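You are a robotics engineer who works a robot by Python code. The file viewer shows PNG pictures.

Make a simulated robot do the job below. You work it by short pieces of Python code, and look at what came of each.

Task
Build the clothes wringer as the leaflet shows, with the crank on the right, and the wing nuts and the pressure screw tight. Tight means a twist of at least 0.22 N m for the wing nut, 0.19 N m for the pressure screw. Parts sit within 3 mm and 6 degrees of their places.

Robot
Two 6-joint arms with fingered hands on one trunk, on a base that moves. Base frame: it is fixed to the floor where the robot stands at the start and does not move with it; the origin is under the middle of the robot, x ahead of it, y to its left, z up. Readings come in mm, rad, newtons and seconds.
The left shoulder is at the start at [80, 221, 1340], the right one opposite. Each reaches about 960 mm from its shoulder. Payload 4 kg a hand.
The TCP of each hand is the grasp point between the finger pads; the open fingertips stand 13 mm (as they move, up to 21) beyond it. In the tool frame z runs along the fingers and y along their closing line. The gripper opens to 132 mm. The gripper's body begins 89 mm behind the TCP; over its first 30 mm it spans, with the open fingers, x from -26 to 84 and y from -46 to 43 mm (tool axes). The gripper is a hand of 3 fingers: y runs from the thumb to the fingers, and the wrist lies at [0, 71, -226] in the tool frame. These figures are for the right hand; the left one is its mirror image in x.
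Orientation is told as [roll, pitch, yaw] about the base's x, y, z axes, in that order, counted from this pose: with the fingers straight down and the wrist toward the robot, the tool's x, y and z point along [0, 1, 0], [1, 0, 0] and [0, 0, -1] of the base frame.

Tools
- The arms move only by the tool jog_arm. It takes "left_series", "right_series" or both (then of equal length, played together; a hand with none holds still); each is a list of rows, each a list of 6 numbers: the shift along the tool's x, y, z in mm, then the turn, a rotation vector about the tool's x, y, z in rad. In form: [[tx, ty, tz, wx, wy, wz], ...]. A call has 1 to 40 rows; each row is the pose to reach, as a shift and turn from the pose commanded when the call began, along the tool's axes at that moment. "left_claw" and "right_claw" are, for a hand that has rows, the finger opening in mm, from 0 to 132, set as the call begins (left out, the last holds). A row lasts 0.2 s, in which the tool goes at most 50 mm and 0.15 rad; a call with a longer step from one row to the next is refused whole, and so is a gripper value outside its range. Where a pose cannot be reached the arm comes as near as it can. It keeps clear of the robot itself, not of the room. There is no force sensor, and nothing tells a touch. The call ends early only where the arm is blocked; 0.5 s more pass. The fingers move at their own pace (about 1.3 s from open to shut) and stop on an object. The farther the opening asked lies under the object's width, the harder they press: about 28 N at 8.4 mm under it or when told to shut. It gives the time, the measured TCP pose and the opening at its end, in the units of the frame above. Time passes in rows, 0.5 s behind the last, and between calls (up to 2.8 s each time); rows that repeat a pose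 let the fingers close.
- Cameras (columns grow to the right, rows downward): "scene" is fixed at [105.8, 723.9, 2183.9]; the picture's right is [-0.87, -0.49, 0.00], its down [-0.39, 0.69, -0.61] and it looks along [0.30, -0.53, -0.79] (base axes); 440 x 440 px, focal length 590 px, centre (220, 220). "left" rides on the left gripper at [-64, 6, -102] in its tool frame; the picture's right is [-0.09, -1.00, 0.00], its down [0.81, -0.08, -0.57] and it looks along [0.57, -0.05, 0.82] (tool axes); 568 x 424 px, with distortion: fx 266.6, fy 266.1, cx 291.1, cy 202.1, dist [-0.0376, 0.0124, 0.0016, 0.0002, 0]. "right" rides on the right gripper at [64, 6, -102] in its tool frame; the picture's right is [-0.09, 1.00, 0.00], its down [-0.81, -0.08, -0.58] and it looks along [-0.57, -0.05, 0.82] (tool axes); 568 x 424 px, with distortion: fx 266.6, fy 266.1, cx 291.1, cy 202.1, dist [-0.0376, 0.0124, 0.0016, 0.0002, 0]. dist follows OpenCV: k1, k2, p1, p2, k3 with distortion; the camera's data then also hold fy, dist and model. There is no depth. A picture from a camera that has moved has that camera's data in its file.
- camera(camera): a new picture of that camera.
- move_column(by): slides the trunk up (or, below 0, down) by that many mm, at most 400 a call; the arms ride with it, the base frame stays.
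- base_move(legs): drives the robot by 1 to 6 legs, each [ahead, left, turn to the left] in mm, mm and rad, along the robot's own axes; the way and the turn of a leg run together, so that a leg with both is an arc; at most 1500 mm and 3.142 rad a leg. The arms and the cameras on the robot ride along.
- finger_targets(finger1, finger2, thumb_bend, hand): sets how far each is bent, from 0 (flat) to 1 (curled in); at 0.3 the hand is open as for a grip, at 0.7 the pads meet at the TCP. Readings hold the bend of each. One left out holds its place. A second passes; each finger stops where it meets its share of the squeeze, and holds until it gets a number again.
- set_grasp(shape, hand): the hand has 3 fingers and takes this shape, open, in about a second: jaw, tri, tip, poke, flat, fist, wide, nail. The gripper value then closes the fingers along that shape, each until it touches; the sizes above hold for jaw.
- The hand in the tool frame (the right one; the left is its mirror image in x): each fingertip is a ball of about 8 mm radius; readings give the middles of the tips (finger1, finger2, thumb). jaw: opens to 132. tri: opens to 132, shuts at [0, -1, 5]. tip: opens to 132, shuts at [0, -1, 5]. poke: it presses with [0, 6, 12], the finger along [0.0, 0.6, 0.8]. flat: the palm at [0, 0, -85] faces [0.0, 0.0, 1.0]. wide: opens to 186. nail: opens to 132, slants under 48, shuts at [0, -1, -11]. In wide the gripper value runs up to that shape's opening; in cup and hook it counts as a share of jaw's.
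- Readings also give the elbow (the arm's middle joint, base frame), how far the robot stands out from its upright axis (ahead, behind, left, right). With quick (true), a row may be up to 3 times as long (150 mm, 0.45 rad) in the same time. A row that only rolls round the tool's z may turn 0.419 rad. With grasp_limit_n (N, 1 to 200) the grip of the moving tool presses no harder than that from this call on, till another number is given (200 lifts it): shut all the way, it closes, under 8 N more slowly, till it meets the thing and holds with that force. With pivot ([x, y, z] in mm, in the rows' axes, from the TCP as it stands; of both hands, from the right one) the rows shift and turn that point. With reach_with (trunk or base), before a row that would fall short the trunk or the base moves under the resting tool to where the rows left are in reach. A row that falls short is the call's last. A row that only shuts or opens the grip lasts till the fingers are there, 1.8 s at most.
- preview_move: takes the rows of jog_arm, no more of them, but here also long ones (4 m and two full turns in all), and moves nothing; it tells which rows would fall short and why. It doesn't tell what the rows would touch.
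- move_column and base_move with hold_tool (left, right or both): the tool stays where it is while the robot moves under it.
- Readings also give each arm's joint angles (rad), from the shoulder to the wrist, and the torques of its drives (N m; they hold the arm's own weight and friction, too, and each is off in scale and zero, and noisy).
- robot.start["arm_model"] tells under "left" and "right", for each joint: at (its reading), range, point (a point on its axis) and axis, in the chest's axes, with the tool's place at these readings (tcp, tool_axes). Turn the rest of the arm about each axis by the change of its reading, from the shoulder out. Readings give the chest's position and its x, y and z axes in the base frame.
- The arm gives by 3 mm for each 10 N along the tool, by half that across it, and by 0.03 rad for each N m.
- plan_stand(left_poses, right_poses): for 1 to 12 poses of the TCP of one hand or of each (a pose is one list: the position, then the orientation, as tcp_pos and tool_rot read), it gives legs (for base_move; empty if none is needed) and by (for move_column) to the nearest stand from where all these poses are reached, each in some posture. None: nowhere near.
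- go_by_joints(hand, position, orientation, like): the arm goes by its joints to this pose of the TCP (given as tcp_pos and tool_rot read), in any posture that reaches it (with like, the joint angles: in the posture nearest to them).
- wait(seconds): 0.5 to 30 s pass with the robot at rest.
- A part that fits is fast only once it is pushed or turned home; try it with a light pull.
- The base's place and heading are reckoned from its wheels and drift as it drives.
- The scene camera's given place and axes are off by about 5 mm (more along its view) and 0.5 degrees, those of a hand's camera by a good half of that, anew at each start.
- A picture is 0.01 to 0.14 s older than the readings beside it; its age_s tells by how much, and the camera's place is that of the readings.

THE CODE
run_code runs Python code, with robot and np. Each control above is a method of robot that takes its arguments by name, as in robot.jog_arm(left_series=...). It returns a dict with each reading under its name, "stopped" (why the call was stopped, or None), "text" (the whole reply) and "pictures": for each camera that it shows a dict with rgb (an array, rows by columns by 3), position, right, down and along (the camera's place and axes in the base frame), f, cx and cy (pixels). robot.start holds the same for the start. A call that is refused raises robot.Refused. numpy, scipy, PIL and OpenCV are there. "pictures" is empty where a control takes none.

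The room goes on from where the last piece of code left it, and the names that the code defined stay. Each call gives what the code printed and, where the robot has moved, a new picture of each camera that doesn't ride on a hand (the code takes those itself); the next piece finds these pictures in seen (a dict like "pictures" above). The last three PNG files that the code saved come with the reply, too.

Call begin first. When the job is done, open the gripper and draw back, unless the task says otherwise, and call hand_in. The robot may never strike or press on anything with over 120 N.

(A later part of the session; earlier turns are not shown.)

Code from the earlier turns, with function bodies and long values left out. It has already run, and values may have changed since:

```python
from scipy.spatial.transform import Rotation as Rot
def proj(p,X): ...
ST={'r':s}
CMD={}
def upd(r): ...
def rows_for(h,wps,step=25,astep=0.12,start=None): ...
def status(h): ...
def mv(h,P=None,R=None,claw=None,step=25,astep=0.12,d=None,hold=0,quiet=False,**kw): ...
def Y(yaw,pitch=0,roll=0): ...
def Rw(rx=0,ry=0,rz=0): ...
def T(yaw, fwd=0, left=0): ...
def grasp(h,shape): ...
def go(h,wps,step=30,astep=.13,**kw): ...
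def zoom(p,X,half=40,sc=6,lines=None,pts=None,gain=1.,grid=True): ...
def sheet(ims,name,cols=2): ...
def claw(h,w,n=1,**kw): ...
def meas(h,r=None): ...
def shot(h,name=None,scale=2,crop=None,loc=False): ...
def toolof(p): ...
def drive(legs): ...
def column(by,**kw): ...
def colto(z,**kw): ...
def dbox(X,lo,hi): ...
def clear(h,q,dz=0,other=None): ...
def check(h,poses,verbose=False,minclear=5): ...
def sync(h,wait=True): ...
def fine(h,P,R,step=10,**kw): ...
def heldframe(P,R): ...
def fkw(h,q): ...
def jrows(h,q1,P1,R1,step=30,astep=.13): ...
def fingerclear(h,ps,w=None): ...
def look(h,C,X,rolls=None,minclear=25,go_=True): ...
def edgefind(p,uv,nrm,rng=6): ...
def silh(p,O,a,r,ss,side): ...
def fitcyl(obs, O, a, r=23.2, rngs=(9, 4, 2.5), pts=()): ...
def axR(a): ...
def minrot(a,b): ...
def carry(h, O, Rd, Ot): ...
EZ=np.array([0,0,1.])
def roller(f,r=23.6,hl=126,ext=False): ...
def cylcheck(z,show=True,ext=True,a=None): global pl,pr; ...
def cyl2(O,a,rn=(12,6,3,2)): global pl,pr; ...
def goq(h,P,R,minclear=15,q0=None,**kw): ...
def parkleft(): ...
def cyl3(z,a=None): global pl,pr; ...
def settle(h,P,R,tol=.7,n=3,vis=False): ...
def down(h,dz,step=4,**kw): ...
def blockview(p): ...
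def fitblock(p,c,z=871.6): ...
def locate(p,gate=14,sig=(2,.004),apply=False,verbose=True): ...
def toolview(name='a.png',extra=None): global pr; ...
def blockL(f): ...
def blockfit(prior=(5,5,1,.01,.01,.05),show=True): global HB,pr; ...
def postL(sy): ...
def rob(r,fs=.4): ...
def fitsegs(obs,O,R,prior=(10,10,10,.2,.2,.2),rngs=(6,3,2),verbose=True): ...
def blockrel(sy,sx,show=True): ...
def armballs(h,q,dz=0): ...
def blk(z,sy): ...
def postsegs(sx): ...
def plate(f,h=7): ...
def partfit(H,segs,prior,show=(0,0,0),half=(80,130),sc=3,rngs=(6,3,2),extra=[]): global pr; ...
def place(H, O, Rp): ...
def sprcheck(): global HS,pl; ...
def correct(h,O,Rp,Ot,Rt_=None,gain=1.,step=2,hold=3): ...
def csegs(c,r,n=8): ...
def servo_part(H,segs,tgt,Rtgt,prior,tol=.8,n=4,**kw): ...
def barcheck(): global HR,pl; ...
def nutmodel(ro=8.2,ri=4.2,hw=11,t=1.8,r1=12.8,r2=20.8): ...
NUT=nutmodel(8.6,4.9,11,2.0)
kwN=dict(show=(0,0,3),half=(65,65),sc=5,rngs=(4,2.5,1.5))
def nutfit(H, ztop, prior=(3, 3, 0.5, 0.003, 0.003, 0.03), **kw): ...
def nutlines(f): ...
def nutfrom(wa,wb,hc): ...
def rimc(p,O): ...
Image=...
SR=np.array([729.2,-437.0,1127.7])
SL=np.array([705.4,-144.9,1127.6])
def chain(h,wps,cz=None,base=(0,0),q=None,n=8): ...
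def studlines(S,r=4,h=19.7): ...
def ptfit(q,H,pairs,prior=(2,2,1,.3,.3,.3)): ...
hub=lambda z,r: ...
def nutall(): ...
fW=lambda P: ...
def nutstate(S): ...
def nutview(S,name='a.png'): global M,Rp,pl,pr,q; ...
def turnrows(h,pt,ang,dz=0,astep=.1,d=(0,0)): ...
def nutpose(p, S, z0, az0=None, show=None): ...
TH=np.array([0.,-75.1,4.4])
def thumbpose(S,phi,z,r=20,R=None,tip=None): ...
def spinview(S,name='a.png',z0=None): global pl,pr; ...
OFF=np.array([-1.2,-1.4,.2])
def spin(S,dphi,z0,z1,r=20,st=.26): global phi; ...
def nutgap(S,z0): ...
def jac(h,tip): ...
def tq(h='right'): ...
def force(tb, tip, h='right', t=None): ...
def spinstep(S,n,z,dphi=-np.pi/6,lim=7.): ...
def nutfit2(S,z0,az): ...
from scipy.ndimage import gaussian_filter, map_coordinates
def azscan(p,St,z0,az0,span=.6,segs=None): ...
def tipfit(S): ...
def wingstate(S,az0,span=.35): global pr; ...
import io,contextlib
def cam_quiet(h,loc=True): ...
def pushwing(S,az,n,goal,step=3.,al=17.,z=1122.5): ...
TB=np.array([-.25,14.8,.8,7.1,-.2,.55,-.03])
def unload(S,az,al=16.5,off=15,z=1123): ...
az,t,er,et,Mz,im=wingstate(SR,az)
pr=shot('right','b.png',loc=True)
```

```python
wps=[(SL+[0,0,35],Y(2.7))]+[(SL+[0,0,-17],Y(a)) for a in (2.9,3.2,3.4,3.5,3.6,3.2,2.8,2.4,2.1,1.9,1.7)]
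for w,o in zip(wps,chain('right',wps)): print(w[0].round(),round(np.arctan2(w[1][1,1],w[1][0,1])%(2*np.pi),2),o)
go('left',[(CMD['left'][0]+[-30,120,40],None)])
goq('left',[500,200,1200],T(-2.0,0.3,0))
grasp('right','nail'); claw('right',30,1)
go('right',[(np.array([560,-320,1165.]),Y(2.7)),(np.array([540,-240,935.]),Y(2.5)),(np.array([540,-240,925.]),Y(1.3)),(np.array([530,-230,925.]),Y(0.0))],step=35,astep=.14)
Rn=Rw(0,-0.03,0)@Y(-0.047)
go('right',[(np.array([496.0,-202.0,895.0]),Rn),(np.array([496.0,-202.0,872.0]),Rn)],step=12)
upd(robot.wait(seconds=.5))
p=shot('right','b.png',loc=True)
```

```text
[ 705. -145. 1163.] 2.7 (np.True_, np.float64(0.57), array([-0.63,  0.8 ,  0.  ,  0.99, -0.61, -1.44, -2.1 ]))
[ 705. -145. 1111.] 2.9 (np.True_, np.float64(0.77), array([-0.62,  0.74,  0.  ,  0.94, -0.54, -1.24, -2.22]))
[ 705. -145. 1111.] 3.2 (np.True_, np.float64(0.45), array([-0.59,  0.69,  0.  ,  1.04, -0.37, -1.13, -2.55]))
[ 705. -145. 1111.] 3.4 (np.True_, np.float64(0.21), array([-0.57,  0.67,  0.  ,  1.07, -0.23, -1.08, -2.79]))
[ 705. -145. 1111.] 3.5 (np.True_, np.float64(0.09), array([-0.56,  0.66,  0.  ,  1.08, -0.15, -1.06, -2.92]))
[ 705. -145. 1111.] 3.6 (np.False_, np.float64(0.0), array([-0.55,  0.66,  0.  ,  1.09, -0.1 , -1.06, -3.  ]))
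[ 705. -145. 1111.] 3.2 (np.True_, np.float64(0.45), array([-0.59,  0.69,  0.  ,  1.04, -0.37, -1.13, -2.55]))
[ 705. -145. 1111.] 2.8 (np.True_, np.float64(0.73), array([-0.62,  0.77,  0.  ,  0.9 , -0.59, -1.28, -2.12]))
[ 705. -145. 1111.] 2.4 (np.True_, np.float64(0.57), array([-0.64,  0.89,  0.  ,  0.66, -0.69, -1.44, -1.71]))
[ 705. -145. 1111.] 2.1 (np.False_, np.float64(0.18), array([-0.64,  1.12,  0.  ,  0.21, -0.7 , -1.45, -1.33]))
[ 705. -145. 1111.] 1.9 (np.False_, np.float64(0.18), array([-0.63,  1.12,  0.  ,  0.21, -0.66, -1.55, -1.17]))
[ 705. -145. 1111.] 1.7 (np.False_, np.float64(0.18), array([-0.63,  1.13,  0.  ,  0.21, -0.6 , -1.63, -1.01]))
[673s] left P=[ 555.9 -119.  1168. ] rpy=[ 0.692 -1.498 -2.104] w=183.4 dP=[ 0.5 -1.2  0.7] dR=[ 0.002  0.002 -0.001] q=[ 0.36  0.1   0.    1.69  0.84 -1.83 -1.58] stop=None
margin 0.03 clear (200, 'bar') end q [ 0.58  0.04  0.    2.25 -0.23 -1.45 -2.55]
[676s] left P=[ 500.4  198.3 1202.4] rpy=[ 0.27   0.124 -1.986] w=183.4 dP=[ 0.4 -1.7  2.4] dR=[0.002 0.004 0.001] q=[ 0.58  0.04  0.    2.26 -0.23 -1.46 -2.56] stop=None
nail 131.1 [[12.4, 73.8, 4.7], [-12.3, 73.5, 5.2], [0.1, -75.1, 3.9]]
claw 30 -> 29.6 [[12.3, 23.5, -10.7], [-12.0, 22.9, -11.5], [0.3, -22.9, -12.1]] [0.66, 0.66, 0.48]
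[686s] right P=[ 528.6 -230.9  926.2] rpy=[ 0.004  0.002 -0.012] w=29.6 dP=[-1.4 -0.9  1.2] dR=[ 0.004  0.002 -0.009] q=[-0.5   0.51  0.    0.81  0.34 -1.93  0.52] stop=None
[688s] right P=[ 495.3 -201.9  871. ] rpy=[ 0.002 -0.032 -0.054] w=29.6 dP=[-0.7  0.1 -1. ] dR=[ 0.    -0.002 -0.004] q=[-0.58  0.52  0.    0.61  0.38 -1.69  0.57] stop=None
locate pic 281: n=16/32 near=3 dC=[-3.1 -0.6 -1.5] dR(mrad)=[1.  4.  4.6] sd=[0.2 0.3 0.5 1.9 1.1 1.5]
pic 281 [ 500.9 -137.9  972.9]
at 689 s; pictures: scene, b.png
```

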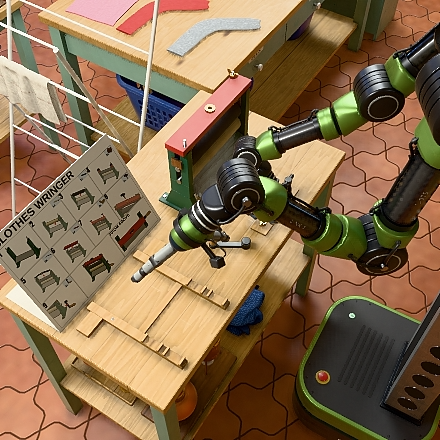

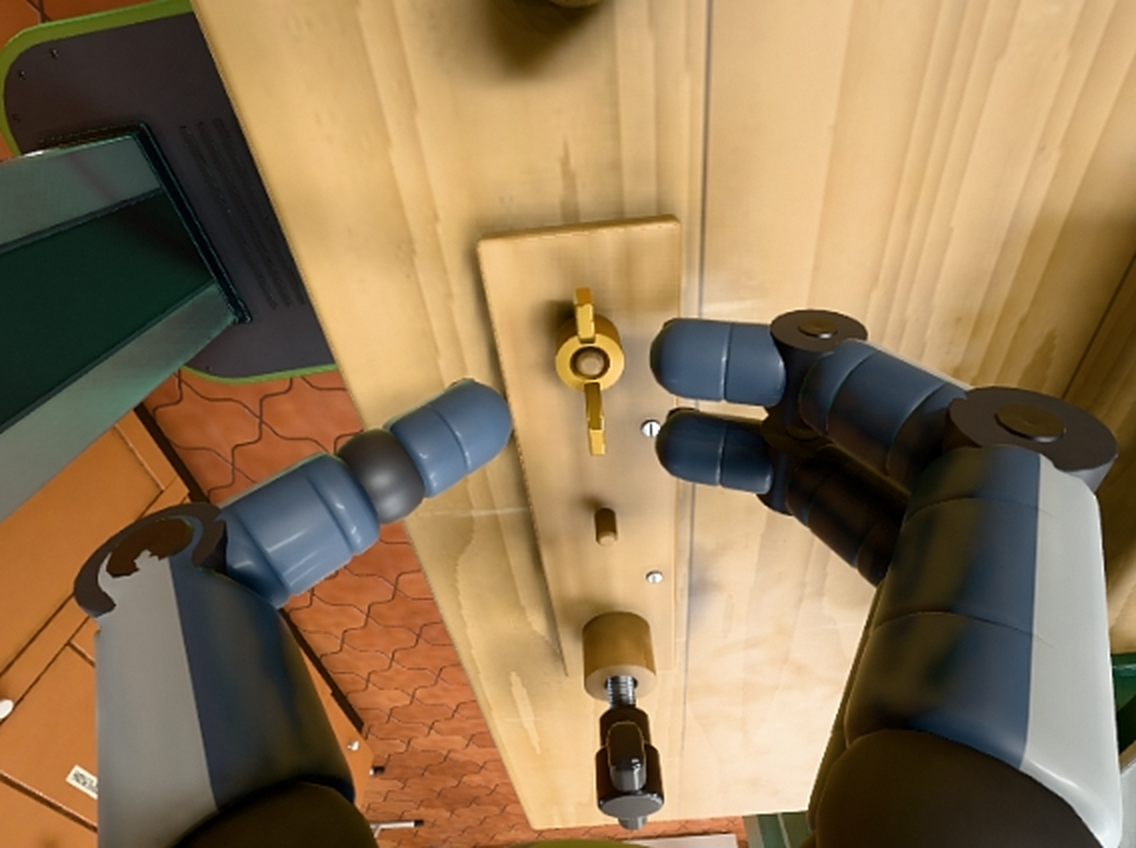

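```python
HN=(np.array([-1,3.5,12.5]),np.array([[0,-1,0],[-1,0,0],[0,0,-1.]]))
HN=(HN[0],Rot.from_rotvec([0.03,0,0]).as_matrix()@HN[1])
print(Rn.T@EZ, HN[1][:,2])
HN=(HN[0],np.c_[np.cross(Rn.T@(Y(-.047)@[-1,0,0]),Rn.T@EZ),Rn.T@(Y(-.047)@[-1,0,0]),Rn.T@EZ])
HN=nutfit(HN,858.6)
```

```text
[ 0.001  0.03  -1.   ] [ 0.    0.03 -1.  ]
pic 282 [ 504.  -137.3  974.4]
z by readings 13.2
pic 283 [ 504.  -137.3  974.4]
fit: shift [ 1.3  1.  -0. ] turn [ 0.     0.001 -0.012] med res 0.22
in tool [-2.4  2.2 13.2] axes x,y [ 0.012 -0.999 -0.029] [-1.    -0.012 -0.002]
at 689 s; pictures: a.png
```

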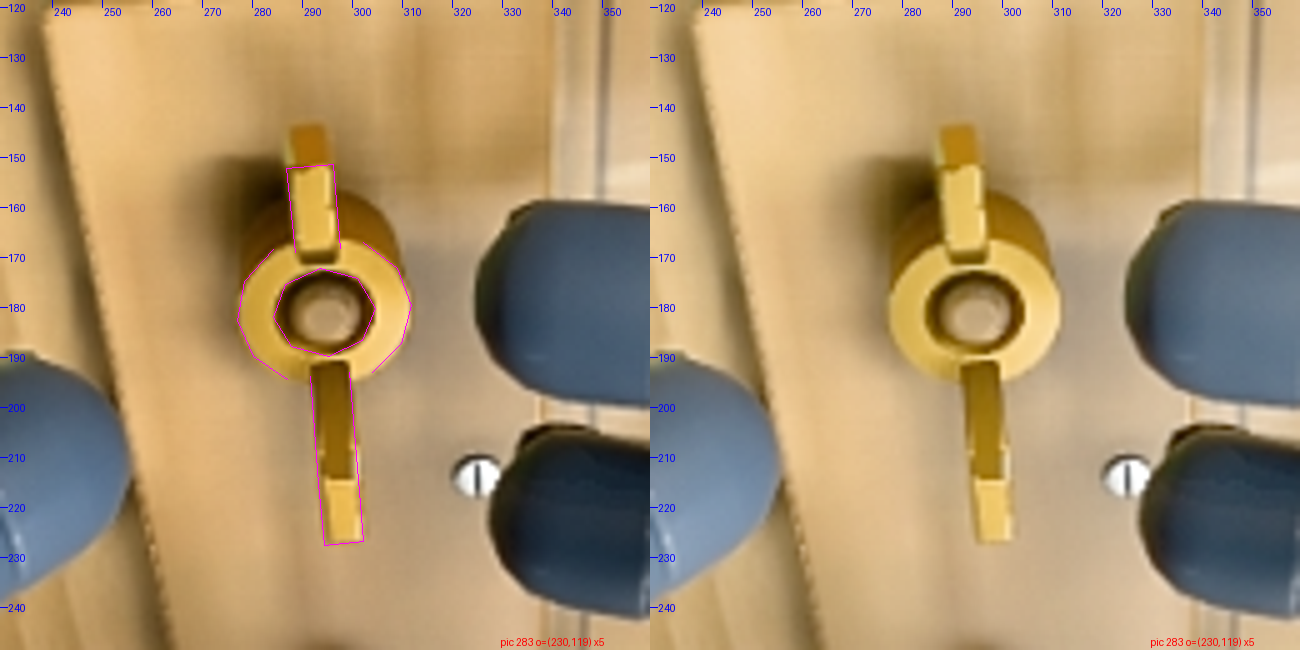

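```python
def tomove(H,tgt,g=1.): return CMD['right'][1]@(H[0]-np.array(tgt))*g
claw('right',23,1)
d=tomove(HN,(0,3.0,-10.5)); print(d)
mv('right',d=[d[0],d[1],d[2]+12],step=4,quiet=True)
mv('right',d=[0,0,-12],step=3,hold=3)
HN=nutfit((np.array([0,3,-10.5]),HN[1]),858.6); print(tq(),ST['r']['right_fingertips'])
```

```text
claw 23 -> 24.2 [[11.8, 18.7, -11.2], [-11.8, 19.4, -10.7], [-0.1, -21.0, -12.1]] [0.69, 0.69, 0.48]
[ -0.202  -2.369 -23.744]
[693s] right P=[ 495.2 -206.7  849.5] rpy=[ 0.002 -0.032 -0.054] w=24.2 dP=[-0.6 -2.3  1.2] dR=[ 0.    -0.002 -0.004] q=[-0.57  0.67  0.    0.25  0.37 -1.49  0.49] stop=None
pic 284 [ 502.1 -142.3  950.1]
z by readings -9.7
pic 285 [ 502.1 -142.3  950.1]
fit: shift [-0.7 -2.6  0.1] turn [0. 0. 0.] med res 0.25
in tool [ 2.   3.7 -9.8] axes x,y [ 0.012 -0.999 -0.029] [-1.    -0.012 -0.002]
[-0.58 17.87  0.76  4.37  0.42 -0.39 -0.04] [[11.8, 18.7, -11.2], [-11.8, 19.4, -10.7], [-0.1, -21.0, -12.1]]
at 693 s; pictures: scene, a.png
```

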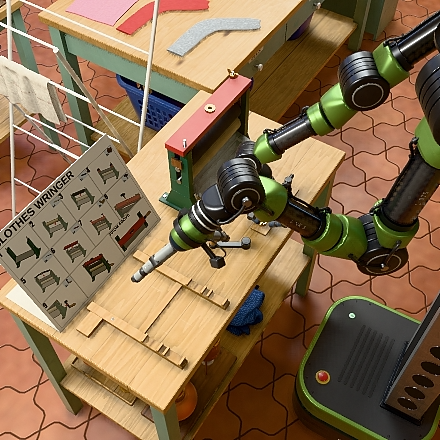

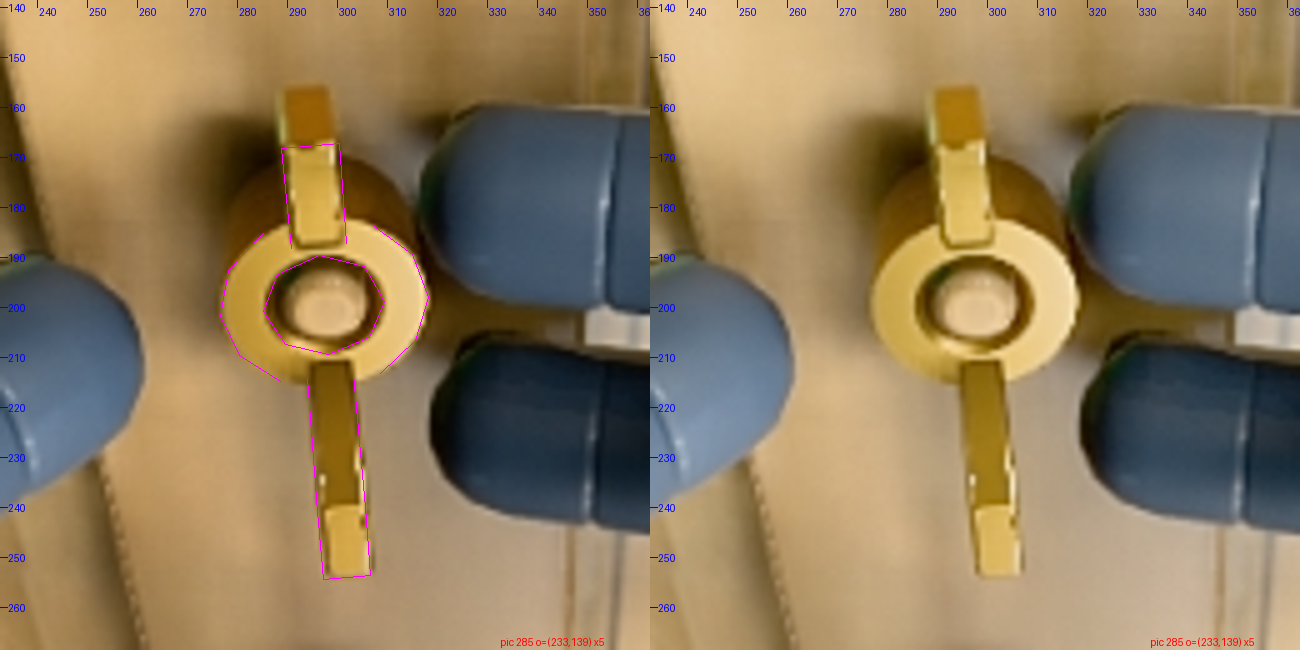

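```python
P0,R0=CMD['right']
mv('right',d=[0,0,50],step=8)
colto(1560)
status('right'); status('left')
go('right',[(P0+[0.4,1.2,14],R0),(P0+[0.4,1.2,0],R0)],step=4)
upd(robot.wait(seconds=.6))
HN=nutfit((np.array([0.5,3.3,-10.5]),HN[1]),858.6); print(tq(),ST['r']['right_fingertips'])
```

```text
[695s] right P=[ 494.6 -205.1  899.5] rpy=[ 0.002 -0.032 -0.054] w=24.2 dP=[-1.2 -0.7  1.2] dR=[ 0.001 -0.032 -0.051] q=[-0.58  0.45  0.    0.82  0.39 -1.82  0.62] stop=None
None [44.2, -270.2, 1560.3] [-813.0, 27.0]
[697s] right P=[ 494.7 -205.3  874.8] rpy=[ 0.002 -0.032 -0.054] w=24.2 dP=[0. 0. 0.] dR=[0. 0. 0.] q=[-0.58  0.45  0.    0.82  0.39 -1.82  0.62] stop=None
[697s] left P=[ 499.6  199.1 1176.7] rpy=[ 0.27   0.124 -1.986] w=183.4 dP=[0. 0. 0.] dR=[0. 0. 0.] q=[ 0.58  0.03  0.    2.26 -0.23 -1.46 -2.55] stop=None
[699s] right P=[ 496.1 -203.6  847.8] rpy=[ 0.005  0.002 -0.007] w=24.2 dP=[-0.  -0.5 -0.5] dR=[ 0.005  0.002 -0.004] q=[-0.58  0.59  0.    0.48  0.37 -1.67  0.5 ] stop=None
pic 286 [ 503.4 -137.5  948.7]
z by readings -11.4
pic 287 [ 503.4 -137.5  948.7]
fit: shift [ 0.7 -1.6 -0.2] turn [-0.     0.    -0.037] med res 0.43
in tool [  2.8   2.6 -11.2] axes x,y [ 0.049 -0.998 -0.029] [-0.999 -0.049 -0.003]
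[-0.32 16.91  0.73  5.41  0.42 -0.4  -0.02] [[11.8, 18.7, -11.2], [-11.8, 19.4, -10.7], [-0.1, -21.0, -12.1]]
at 700 s; pictures: scene, a.png
```

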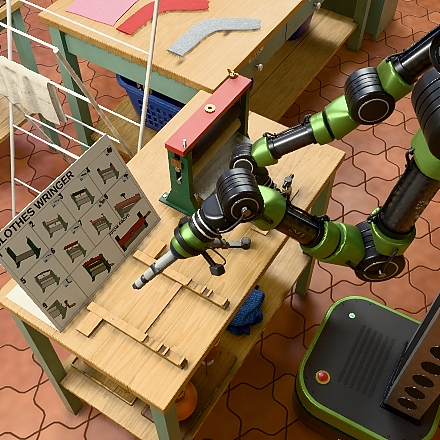

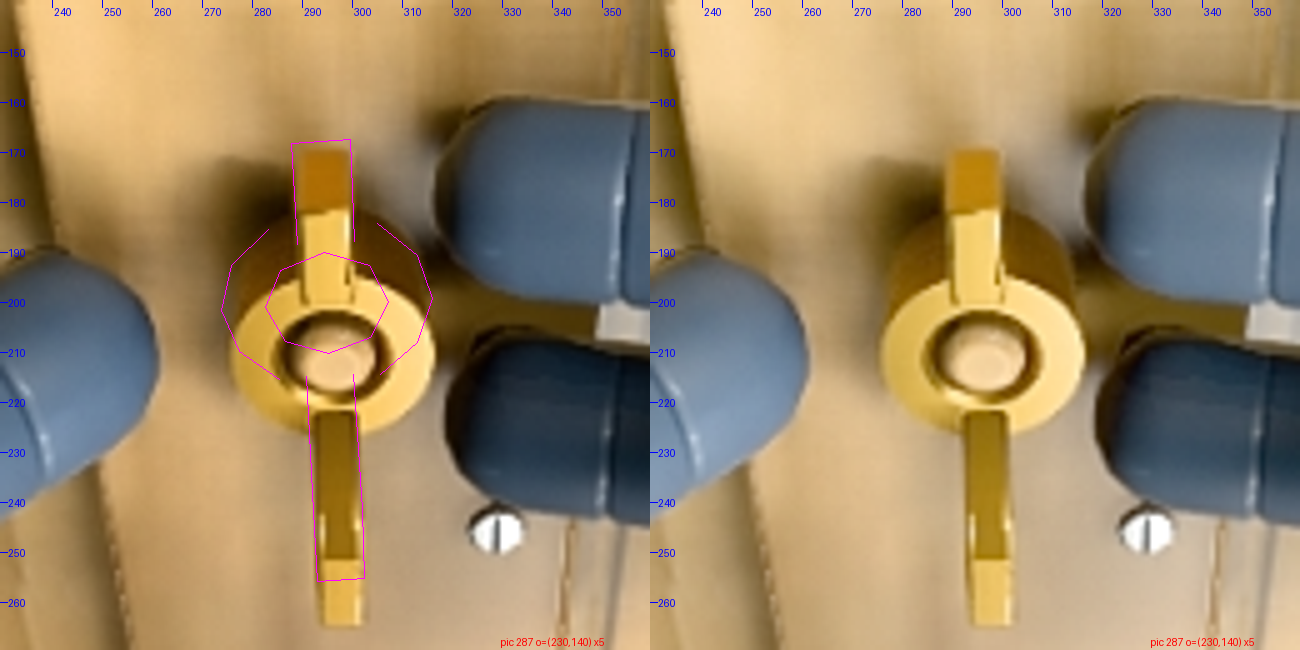

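```python
import types,dis,builtins
R0=np.array([[0,1,0],[1,0,0],[0,0,-1.]])
def gl(code):
    s={i.argval for i in dis.get_instructions(code) if i.opname=='LOAD_GLOBAL'}
    for c_ in code.co_consts:
        if isinstance(c_,types.CodeType): s|=gl(c_)
    return s
use={}
for k_,v_ in list(globals().items()):
    if isinstance(v_,types.FunctionType) and v_.__globals__ is globals():
        for n_ in gl(v_.__code__):
            if n_ in globals() and not isinstance(globals()[n_],(types.FunctionType,types.ModuleType,type)): use.setdefault(n_,[]).append(k_)
for k_,v_ in use.items(): print(k_,v_[:6])
CMD['right']=meas('right'); CMD['left']=meas('left'); status('right'); print(CMD['right'][1].round(3))
```

```text
R0 ['rpy2R', 'R2rpy']
AM ['fk', 'ik']
TC ['meas', 'chest', 'gj', 'shot', 'drift', 'settle']
ST ['meas', 'upd', 'chest', 'joints', 'status', 'shot']
IDX ['ik', 'jac']
CMD ['rows_for', 'rel', 'status', 'play', 'mv', 'column']
robot ['play', 'cam', 'column', 'gj', 'grasp', 'drive']
VERB ['check']
MO ['shot']
PICS ['shot', 't3', 'zoom', 'sp', 'rect']
KH ['feats']
DH ['feats']
sift ['feats']
Cn ['poses']
NP ['poses', 'rf']
hid ['poses']
Rn ['poses']
Ma ['epires']
na ['epires']
nb ['epires']
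sel ['rf']
SH ['sheet', 'sp']
WR ['W', 'Wi', 'blockrel', 'blk', 'sprcheck', 'correct']
WO ['W', 'Wi']
CAMT ['lookpose', 'toolpic', 'toolof', 'nutfit']
NOM ['tcp_of', 'armballs', 'settle']
par ['find']
OBST ['clear', 'fingerclear']
HELD ['heldframe', 'cyl3']
SS ['cylcheck', 'cyl2', 'cyl3']
pl ['cylcheck', 'cyl2', 'cyl3', 'sprcheck', 'barcheck', 'nutview']
pr ['cylcheck', 'cyl2', 'cyl3', 'toolview', 'blockfit', 'blockrel']
EY ['cylcheck', 'cyl3', 'sprcheck', 'barcheck']
FRAME ['cyl3']
EZ ['cyl3', 'down', 'sprcheck', 'barcheck']
BSEG ['blockL', 'blockfit']
MX ['_loc']
MI ['_loc']
MD ['_loc']
HB ['toolview', 'blockfit', 'blockrel']
HB0 ['blockfit']
EX ['blockrel']
SPRE ['sprcheck']
SPR ['sprcheck']
HS ['sprcheck']
HR ['barcheck']
BAR ['barcheck']
kwN ['nutfit']
NUT ['nutfit', 'rimc', 'nutall', 'nutpose', 'nutgap', 'nutfit2']
HN ['nutstate']
Rp ['nutview']
M ['nutview']
OFF ['thumbpose', 'pushwing', 'unload']
TH ['thumbpose', 'spinstep', 'wingstate', 'pushwing', 'unload']
Rs ['thumbpose']
phi ['spin', 'spinstep']
SIG ['force']
LOG ['spinstep']
TB ['spinstep', 'wingstate']
[700s] right P=[ 496.  -203.4  847.7] rpy=[ 0.007  0.004 -0.007] w=24.2 dP=[0. 0. 0.] dR=[0. 0. 0.] q=[-0.58  0.59  0.    0.48  0.37 -1.67  0.5 ] stop=None
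[[ 0.004  1.    -0.004]
 [ 1.    -0.004  0.007]
 [ 0.007 -0.004 -1.   ]]
at 700 s; pictures: none, as the robot has not moved
```

```python
mv('right',P=CMD['right'][0]+[0,-.8,1.0],R=Rw(0,-0.03,0)@Y(-0.04),step=1,astep=.015,hold=3)
HN=nutfit((np.array([0,3.2,-11]),np.array([[0.012,-1,-.002],[-1,-.012,.029],[-.029,-.002,-1]])),858.6); print(tq(),ST['r']['right_fingertips'])
```

```text
[701s] right P=[ 494.8 -203.7  847.5] rpy=[-0.002 -0.034 -0.037] w=24.2 dP=[-1.2  0.6 -1.2] dR=[-0.003 -0.004  0.006] q=[-0.58  0.53  0.    0.61  0.37 -1.69  0.56] stop=None
pic 288 [ 502.  -137.8  949.6]
z by readings -10.8
pic 289 [ 502.  -137.8  949.6]
fit: shift [0.4 0.4 0. ] turn [-0.     0.001 -0.017] med res 0.27
in tool [ -0.6   2.8 -10.8] axes x,y [ 0.029 -1.    -0.028] [-1.    -0.029 -0.002]
[-0.62 16.14  0.8   5.67  0.49 -0.44  0.03] [[11.8, 18.7, -11.2], [-11.8, 19.4, -10.7], [-0.1, -21.0, -12.1]]
at 701 s; pictures: scene, a.png
```

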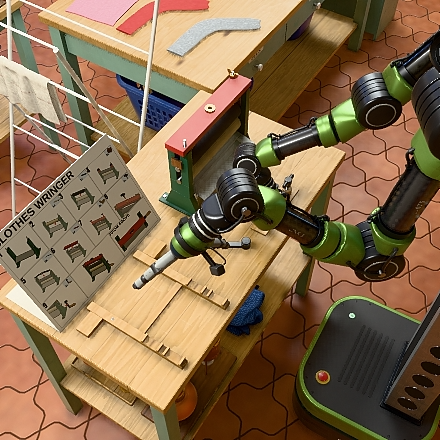

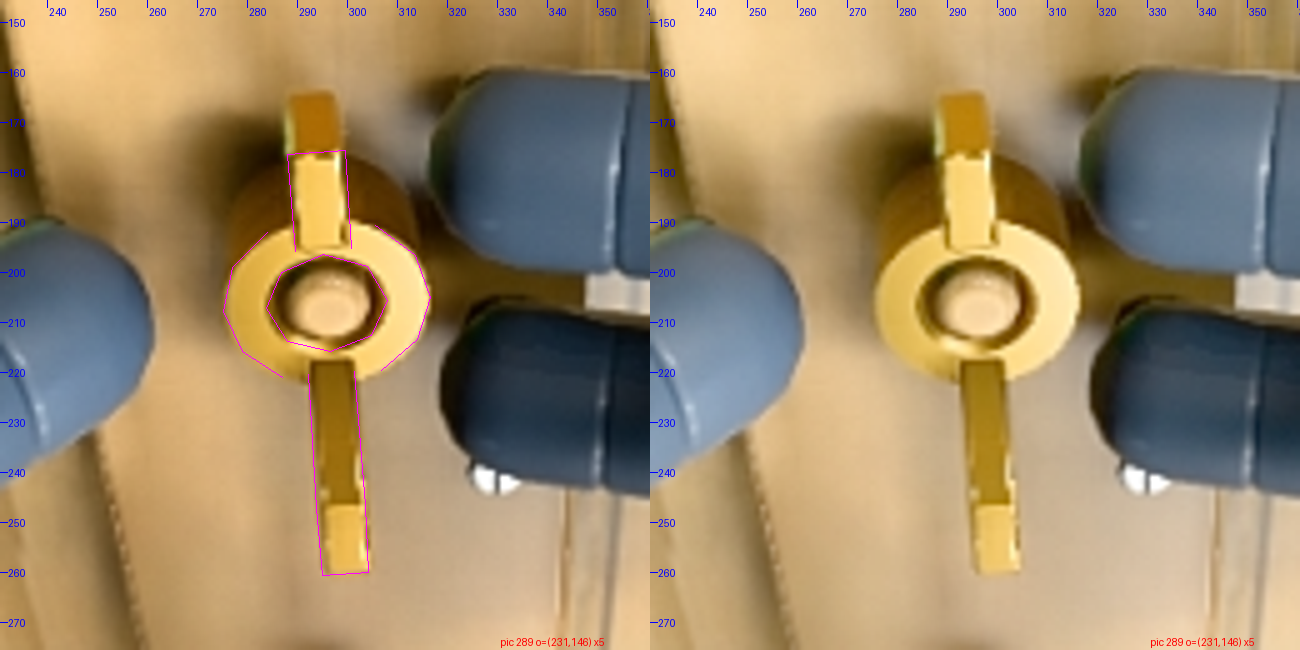

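```python
t0=tq()
for i in range(6):
    mv('right',d=[0,-.25 if i<2 else 0,-1],step=1,hold=1)
    print(tq()-t0)
    if (tq()-t0)[5]>.62: break
HN=nutfit((np.array([0,3,-12.5]),HN[1]),858.6); print(ST['r']['right_fingertips'])
```

```text
[702s] right P=[ 495.3 -203.8  846.7] rpy=[-0.002 -0.034 -0.037] w=24.2 dP=[-0.8  0.7 -1. ] dR=[-0.003 -0.004  0.006] q=[-0.58  0.53  0.    0.6   0.37 -1.69  0.56] stop=None
[ 0.22  0.63 -0.05 -0.59 -0.04  0.25 -0.1 ]
[703s] right P=[ 495.7 -203.6  847. ] rpy=[-0.002 -0.034 -0.037] w=22.8 dP=[-0.3  1.2  0.3] dR=[-0.003 -0.004  0.006] q=[-0.58  0.53  0.    0.6   0.37 -1.69  0.56] stop=None
[ 0.82  0.16  0.   -1.04 -0.32  0.7  -0.09]
pic 290 [ 501.7 -137.7  949.1]
z by readings -11.3
pic 291 [ 501.7 -137.7  949.1]
fit: shift [-0.2 -0.1  0.1] turn [ 0.    -0.    -0.008] med res 0.28
in tool [ -0.8   3.2 -11.4] axes x,y [ 0.037 -0.999 -0.028] [-0.999 -0.037 -0.003]
[[11.8, 18.7, -11.2], [-11.8, 19.4, -10.7], [-0.4, -19.5, -12.3]]
at 703 s; pictures: scene, a.png
```

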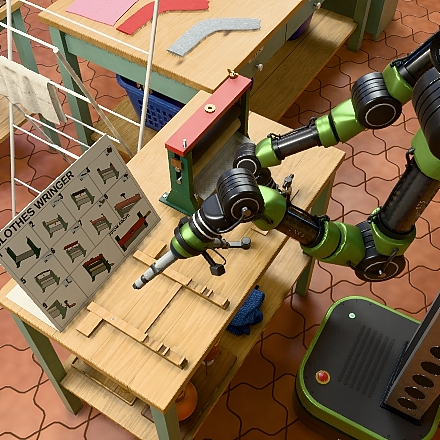

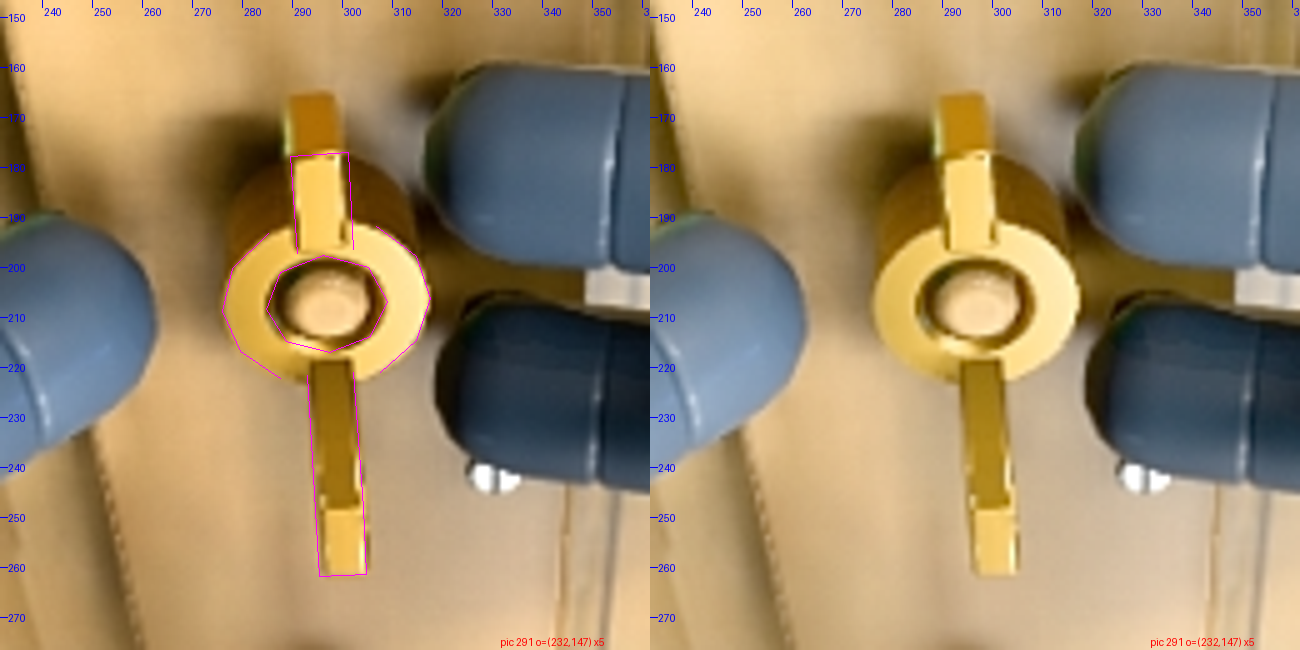

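```python
mv('right',d=[0,-.1,-.8],step=1,hold=1); print(tq()-t0)
claw('right',0,2,grasp_limit_n=5); status('right'); print(tq()-t0)
HN=(np.array([0.2,3.2,-12.8]),HN[1])
HN=partfit(HN,NUT,(1,1,.6,.01,.01,.1),**kwN); Image.open('a.png').save('b.png')
mv('right',d=[0,0,4],step=2,hold=1)
print(ST['r']['right_fingertips'],tq()-t0)
HN=partfit(HN,NUT,(1,1,.6,.1,.1,.1),**kwN)
```

```text
[703s] right P=[ 496.4 -204.6  847. ] rpy=[-0.002 -0.034 -0.037] w=23.4 dP=[0.3 0.2 1.1] dR=[-0.003 -0.004  0.006] q=[-0.58  0.53  0.    0.59  0.37 -1.68  0.55] stop=None
[-0.45 -0.17 -0.01 -1.09 -0.03  0.63 -0.11]
claw 0 -> 10.2 [[11.8, 12.2, -11.7], [-12.0, 13.5, -10.4], [0.1, -13.3, -13.0]] [0.73, 0.72, 0.53]
[705s] right P=[ 495.2 -204.1  845.9] rpy=[-0.002 -0.034 -0.037] w=10.2 dP=[-0.9  0.8 -0. ] dR=[-0.003 -0.004  0.006] q=[-0.58  0.53  0.    0.59  0.37 -1.68  0.55] stop=None
[-0.08 -1.01  0.   -1.2  -0.05  0.13 -0.05]
pic 292 [ 500.8 -139.4  948.1]
fit: shift [ 0.7  1.  -0.2] turn [-0.004 -0.    -0.054] med res 0.37
in tool [ -0.8   2.5 -12.6] axes x,y [ 0.091 -0.996 -0.028] [-0.996 -0.091 -0.001]
[706s] right P=[ 494.8 -203.7  849.6] rpy=[-0.004 -0.034 -0.037] w=9.7 dP=[-1.2  1.2 -0.3] dR=[-0.005 -0.004  0.006] q=[-0.58  0.52  0.    0.63  0.37 -1.7   0.56] stop=None
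[[11.8, 12.2, -11.7], [-12.4, 11.8, -10.5], [0.1, -13.3, -13.0]] [-0.39 -0.4  -0.1  -0.15  0.13 -0.2   0.01]
pic 293 [ 500.2 -138.5  951.7]
fit: shift [-0.2 -0.1 -0.2] turn [-0.023  0.007  0.017] med res 0.31
in tool [ -0.7   2.7 -12.4] axes x,y [ 0.074 -0.998 -0.021] [-0.997 -0.075  0.023]
at 706 s; pictures: scene, b.png, a.png
```

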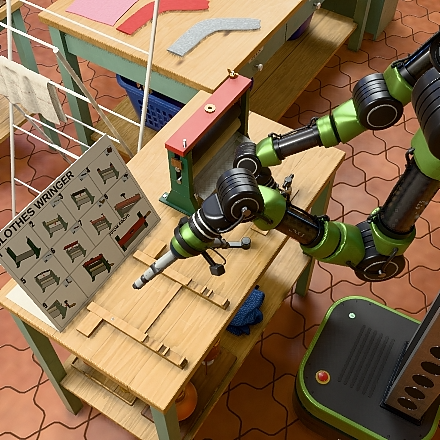

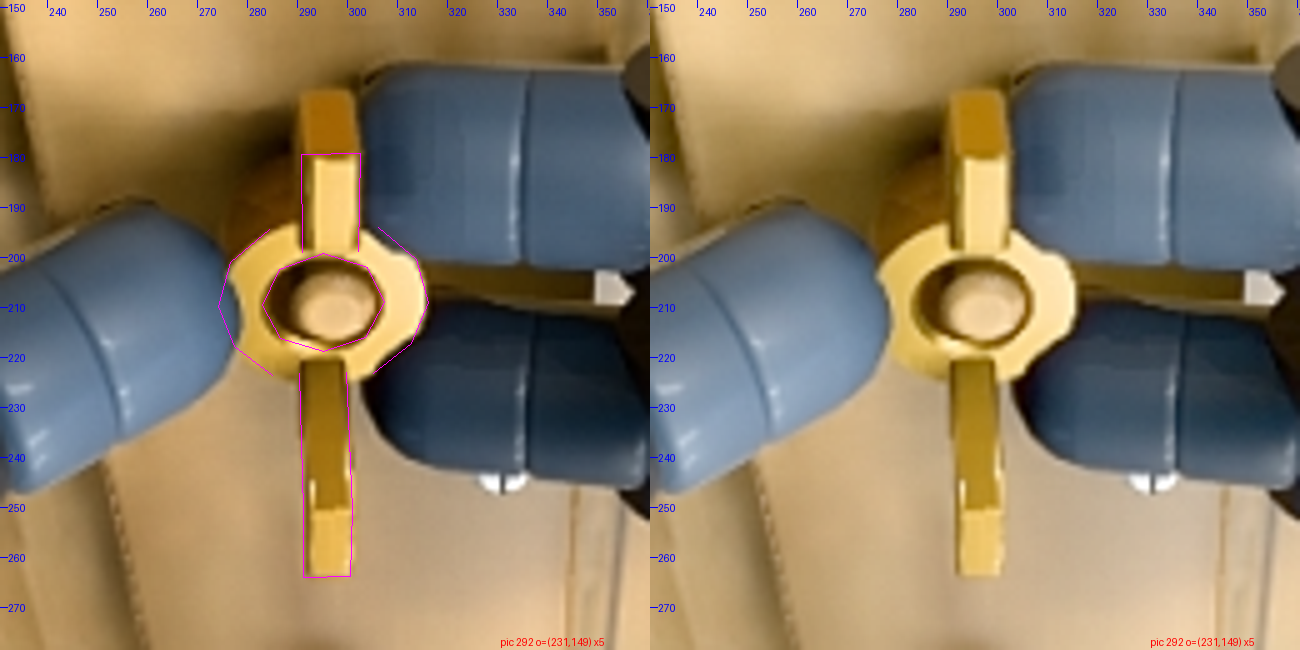

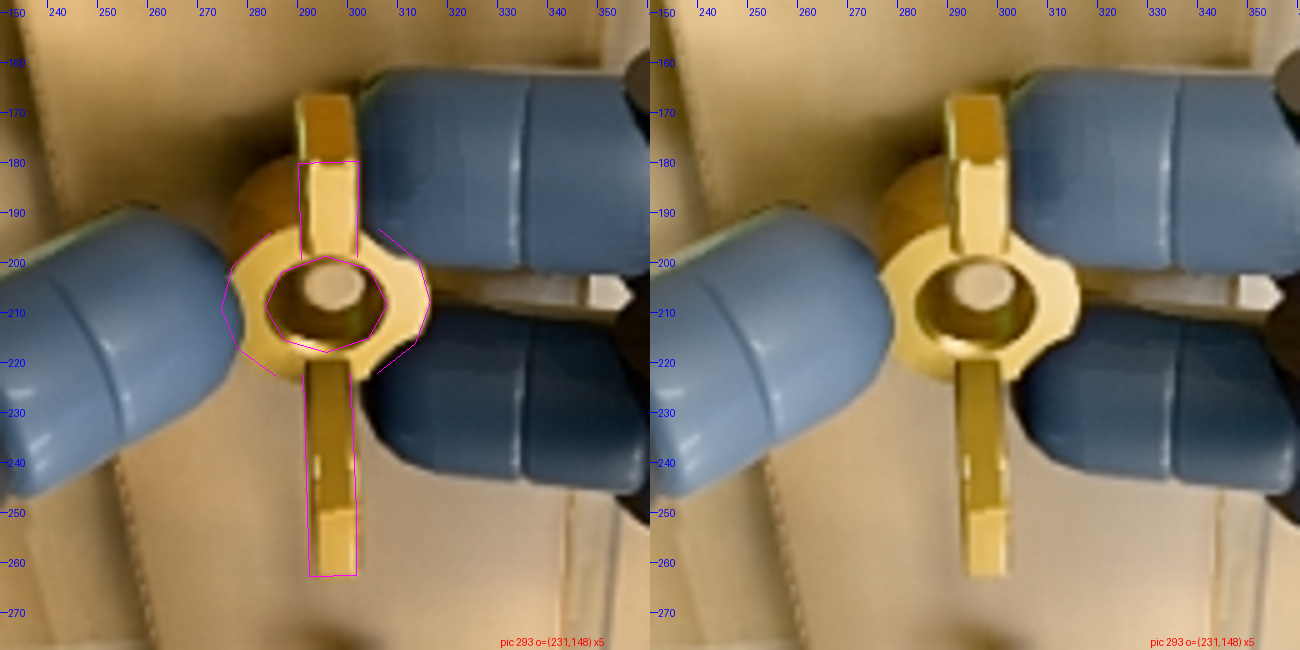

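```python
mv('right',d=[.7,0,3],step=1.6,hold=1)
print(ST['r']['right_fingertips'],tq()-t0)
HN=partfit(HN,NUT,(1,1,.6,.1,.1,.1),**kwN)
```

```text
[707s] right P=[ 496.5 -204.8  851.5] rpy=[-0.002 -0.034 -0.037] w=9.7 dP=[-0.3  0.  -1.4] dR=[-0.003 -0.004  0.006] q=[-0.58  0.51  0.    0.65  0.37 -1.72  0.56] stop=None
[[11.8, 12.2, -11.7], [-12.4, 11.8, -10.5], [0.1, -13.3, -13.0]] [-0.22  0.75  0.07 -0.41 -0.02  0.17 -0.08]
pic 294 [ 502.  -138.5  953.8]
fit: shift [ 0.2  0.1 -0.1] turn [ 0.    -0.015 -0.004] med res 0.33
in tool [ -0.7   2.5 -12.3] axes x,y [ 0.078 -0.997 -0.036] [-0.997 -0.079  0.022]
at 707 s; pictures: scene, a.png
```

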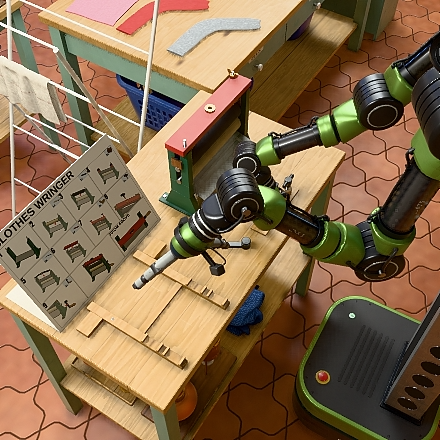

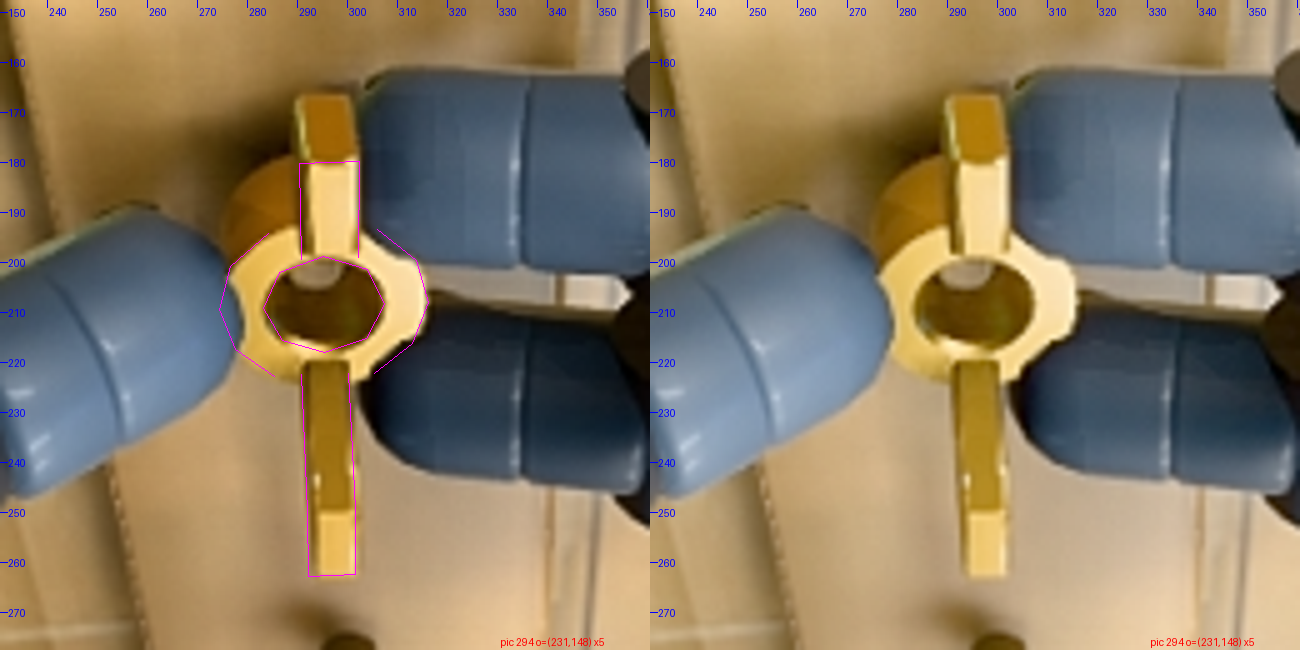

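```python
mv('right',d=[-.3,0,4],step=2,hold=0,quiet=True)
mv('right',d=[0,0,14],step=3.5,hold=0)
HN=partfit(HN,NUT,(1,1,.6,.1,.1,.1),**kwN); Image.open('a.png').save('c.png')
assert abs(HN[0][1]-2.7)<2 and ST['r']['right_width']>6.5
wps=[(CMD['right'][0]+[0,0,20],None),(np.array([530,-235,900.]),Y(0.0)),(np.array([540,-240,900.]),Y(1.3)),(np.array([540,-240,915.]),Y(2.5)),(np.array([580,-220,1165.]),Y(2.9)),(np.array([680,-160,1165.]),Y(3.3))]
P,R=place(HN,SL+[0,0,10+28],Y(3.3)@np.array([[0,-1,0],[-1,0,0],[0,0,-1.]]))
print(P,Rot.from_matrix(R@Y(3.3).T).as_rotvec())
wps.append((P,R))
print(fingerclear('right',rows_for('right',wps[2:],30,.13)))
go('right',wps,step=24,astep=.12)
print(ST['r']['right_fingertips'])
HN=partfit(HN,NUT,(1,1,.6,.1,.1,.1),**kwN)
pr=shot('right','b.png',loc=True)
```

```text
[709s] right P=[ 495.9 -203.5  868.2] rpy=[-0.002 -0.034 -0.037] w=9.7 dP=[-0.5  1.3 -2.7] dR=[-0.003 -0.004  0.006] q=[-0.58  0.47  0.    0.78  0.37 -1.79  0.6 ] stop=None
pic 295 [ 501.  -138.8  970.7]
fit: shift [-0.   0.1 -0.1] turn [ 0.007 -0.003  0.001] med res 0.33
in tool [ -0.8   2.5 -12.2] axes x,y [ 0.077 -0.997 -0.039] [-0.997 -0.078  0.016]
[ 707.545 -144.972 1153.291] [0.013 0.041 0.077]
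(-11, 'small')
[718s] right P=[ 709.  -143.  1154.5] rpy=[-0.015 -0.038 -2.905] w=9.0 dP=[1.4 2.  1.2] dR=[-0.005 -0.001  0.004] q=[-0.56  0.73  0.    1.18 -0.2  -1.27 -2.81] stop=None
[[11.9, 11.5, -10.8], [-12.4, 11.8, -10.5], [0.1, -13.3, -13.0]]
pic 296 [ 719.  -208.1 1253.4]
fit: shift [ 0.1  0.  -0.1] turn [0.019 0.005 0.045] med res 0.39
in tool [ -0.8   2.4 -12.1] axes x,y [ 0.032 -0.999 -0.034] [-1.    -0.032 -0.002]
locate pic 297: n=106/167 near=97 dC=[-0.6  0.4  0.6] dR(mrad)=[2.1 0.4 0.6] sd=[0.4 0.2 0.2 0.6 0.9 0.5]
pic 297 [ 718.4 -207.7 1253.9]
at 718 s; pictures: scene, c.png, a.png, b.png
```

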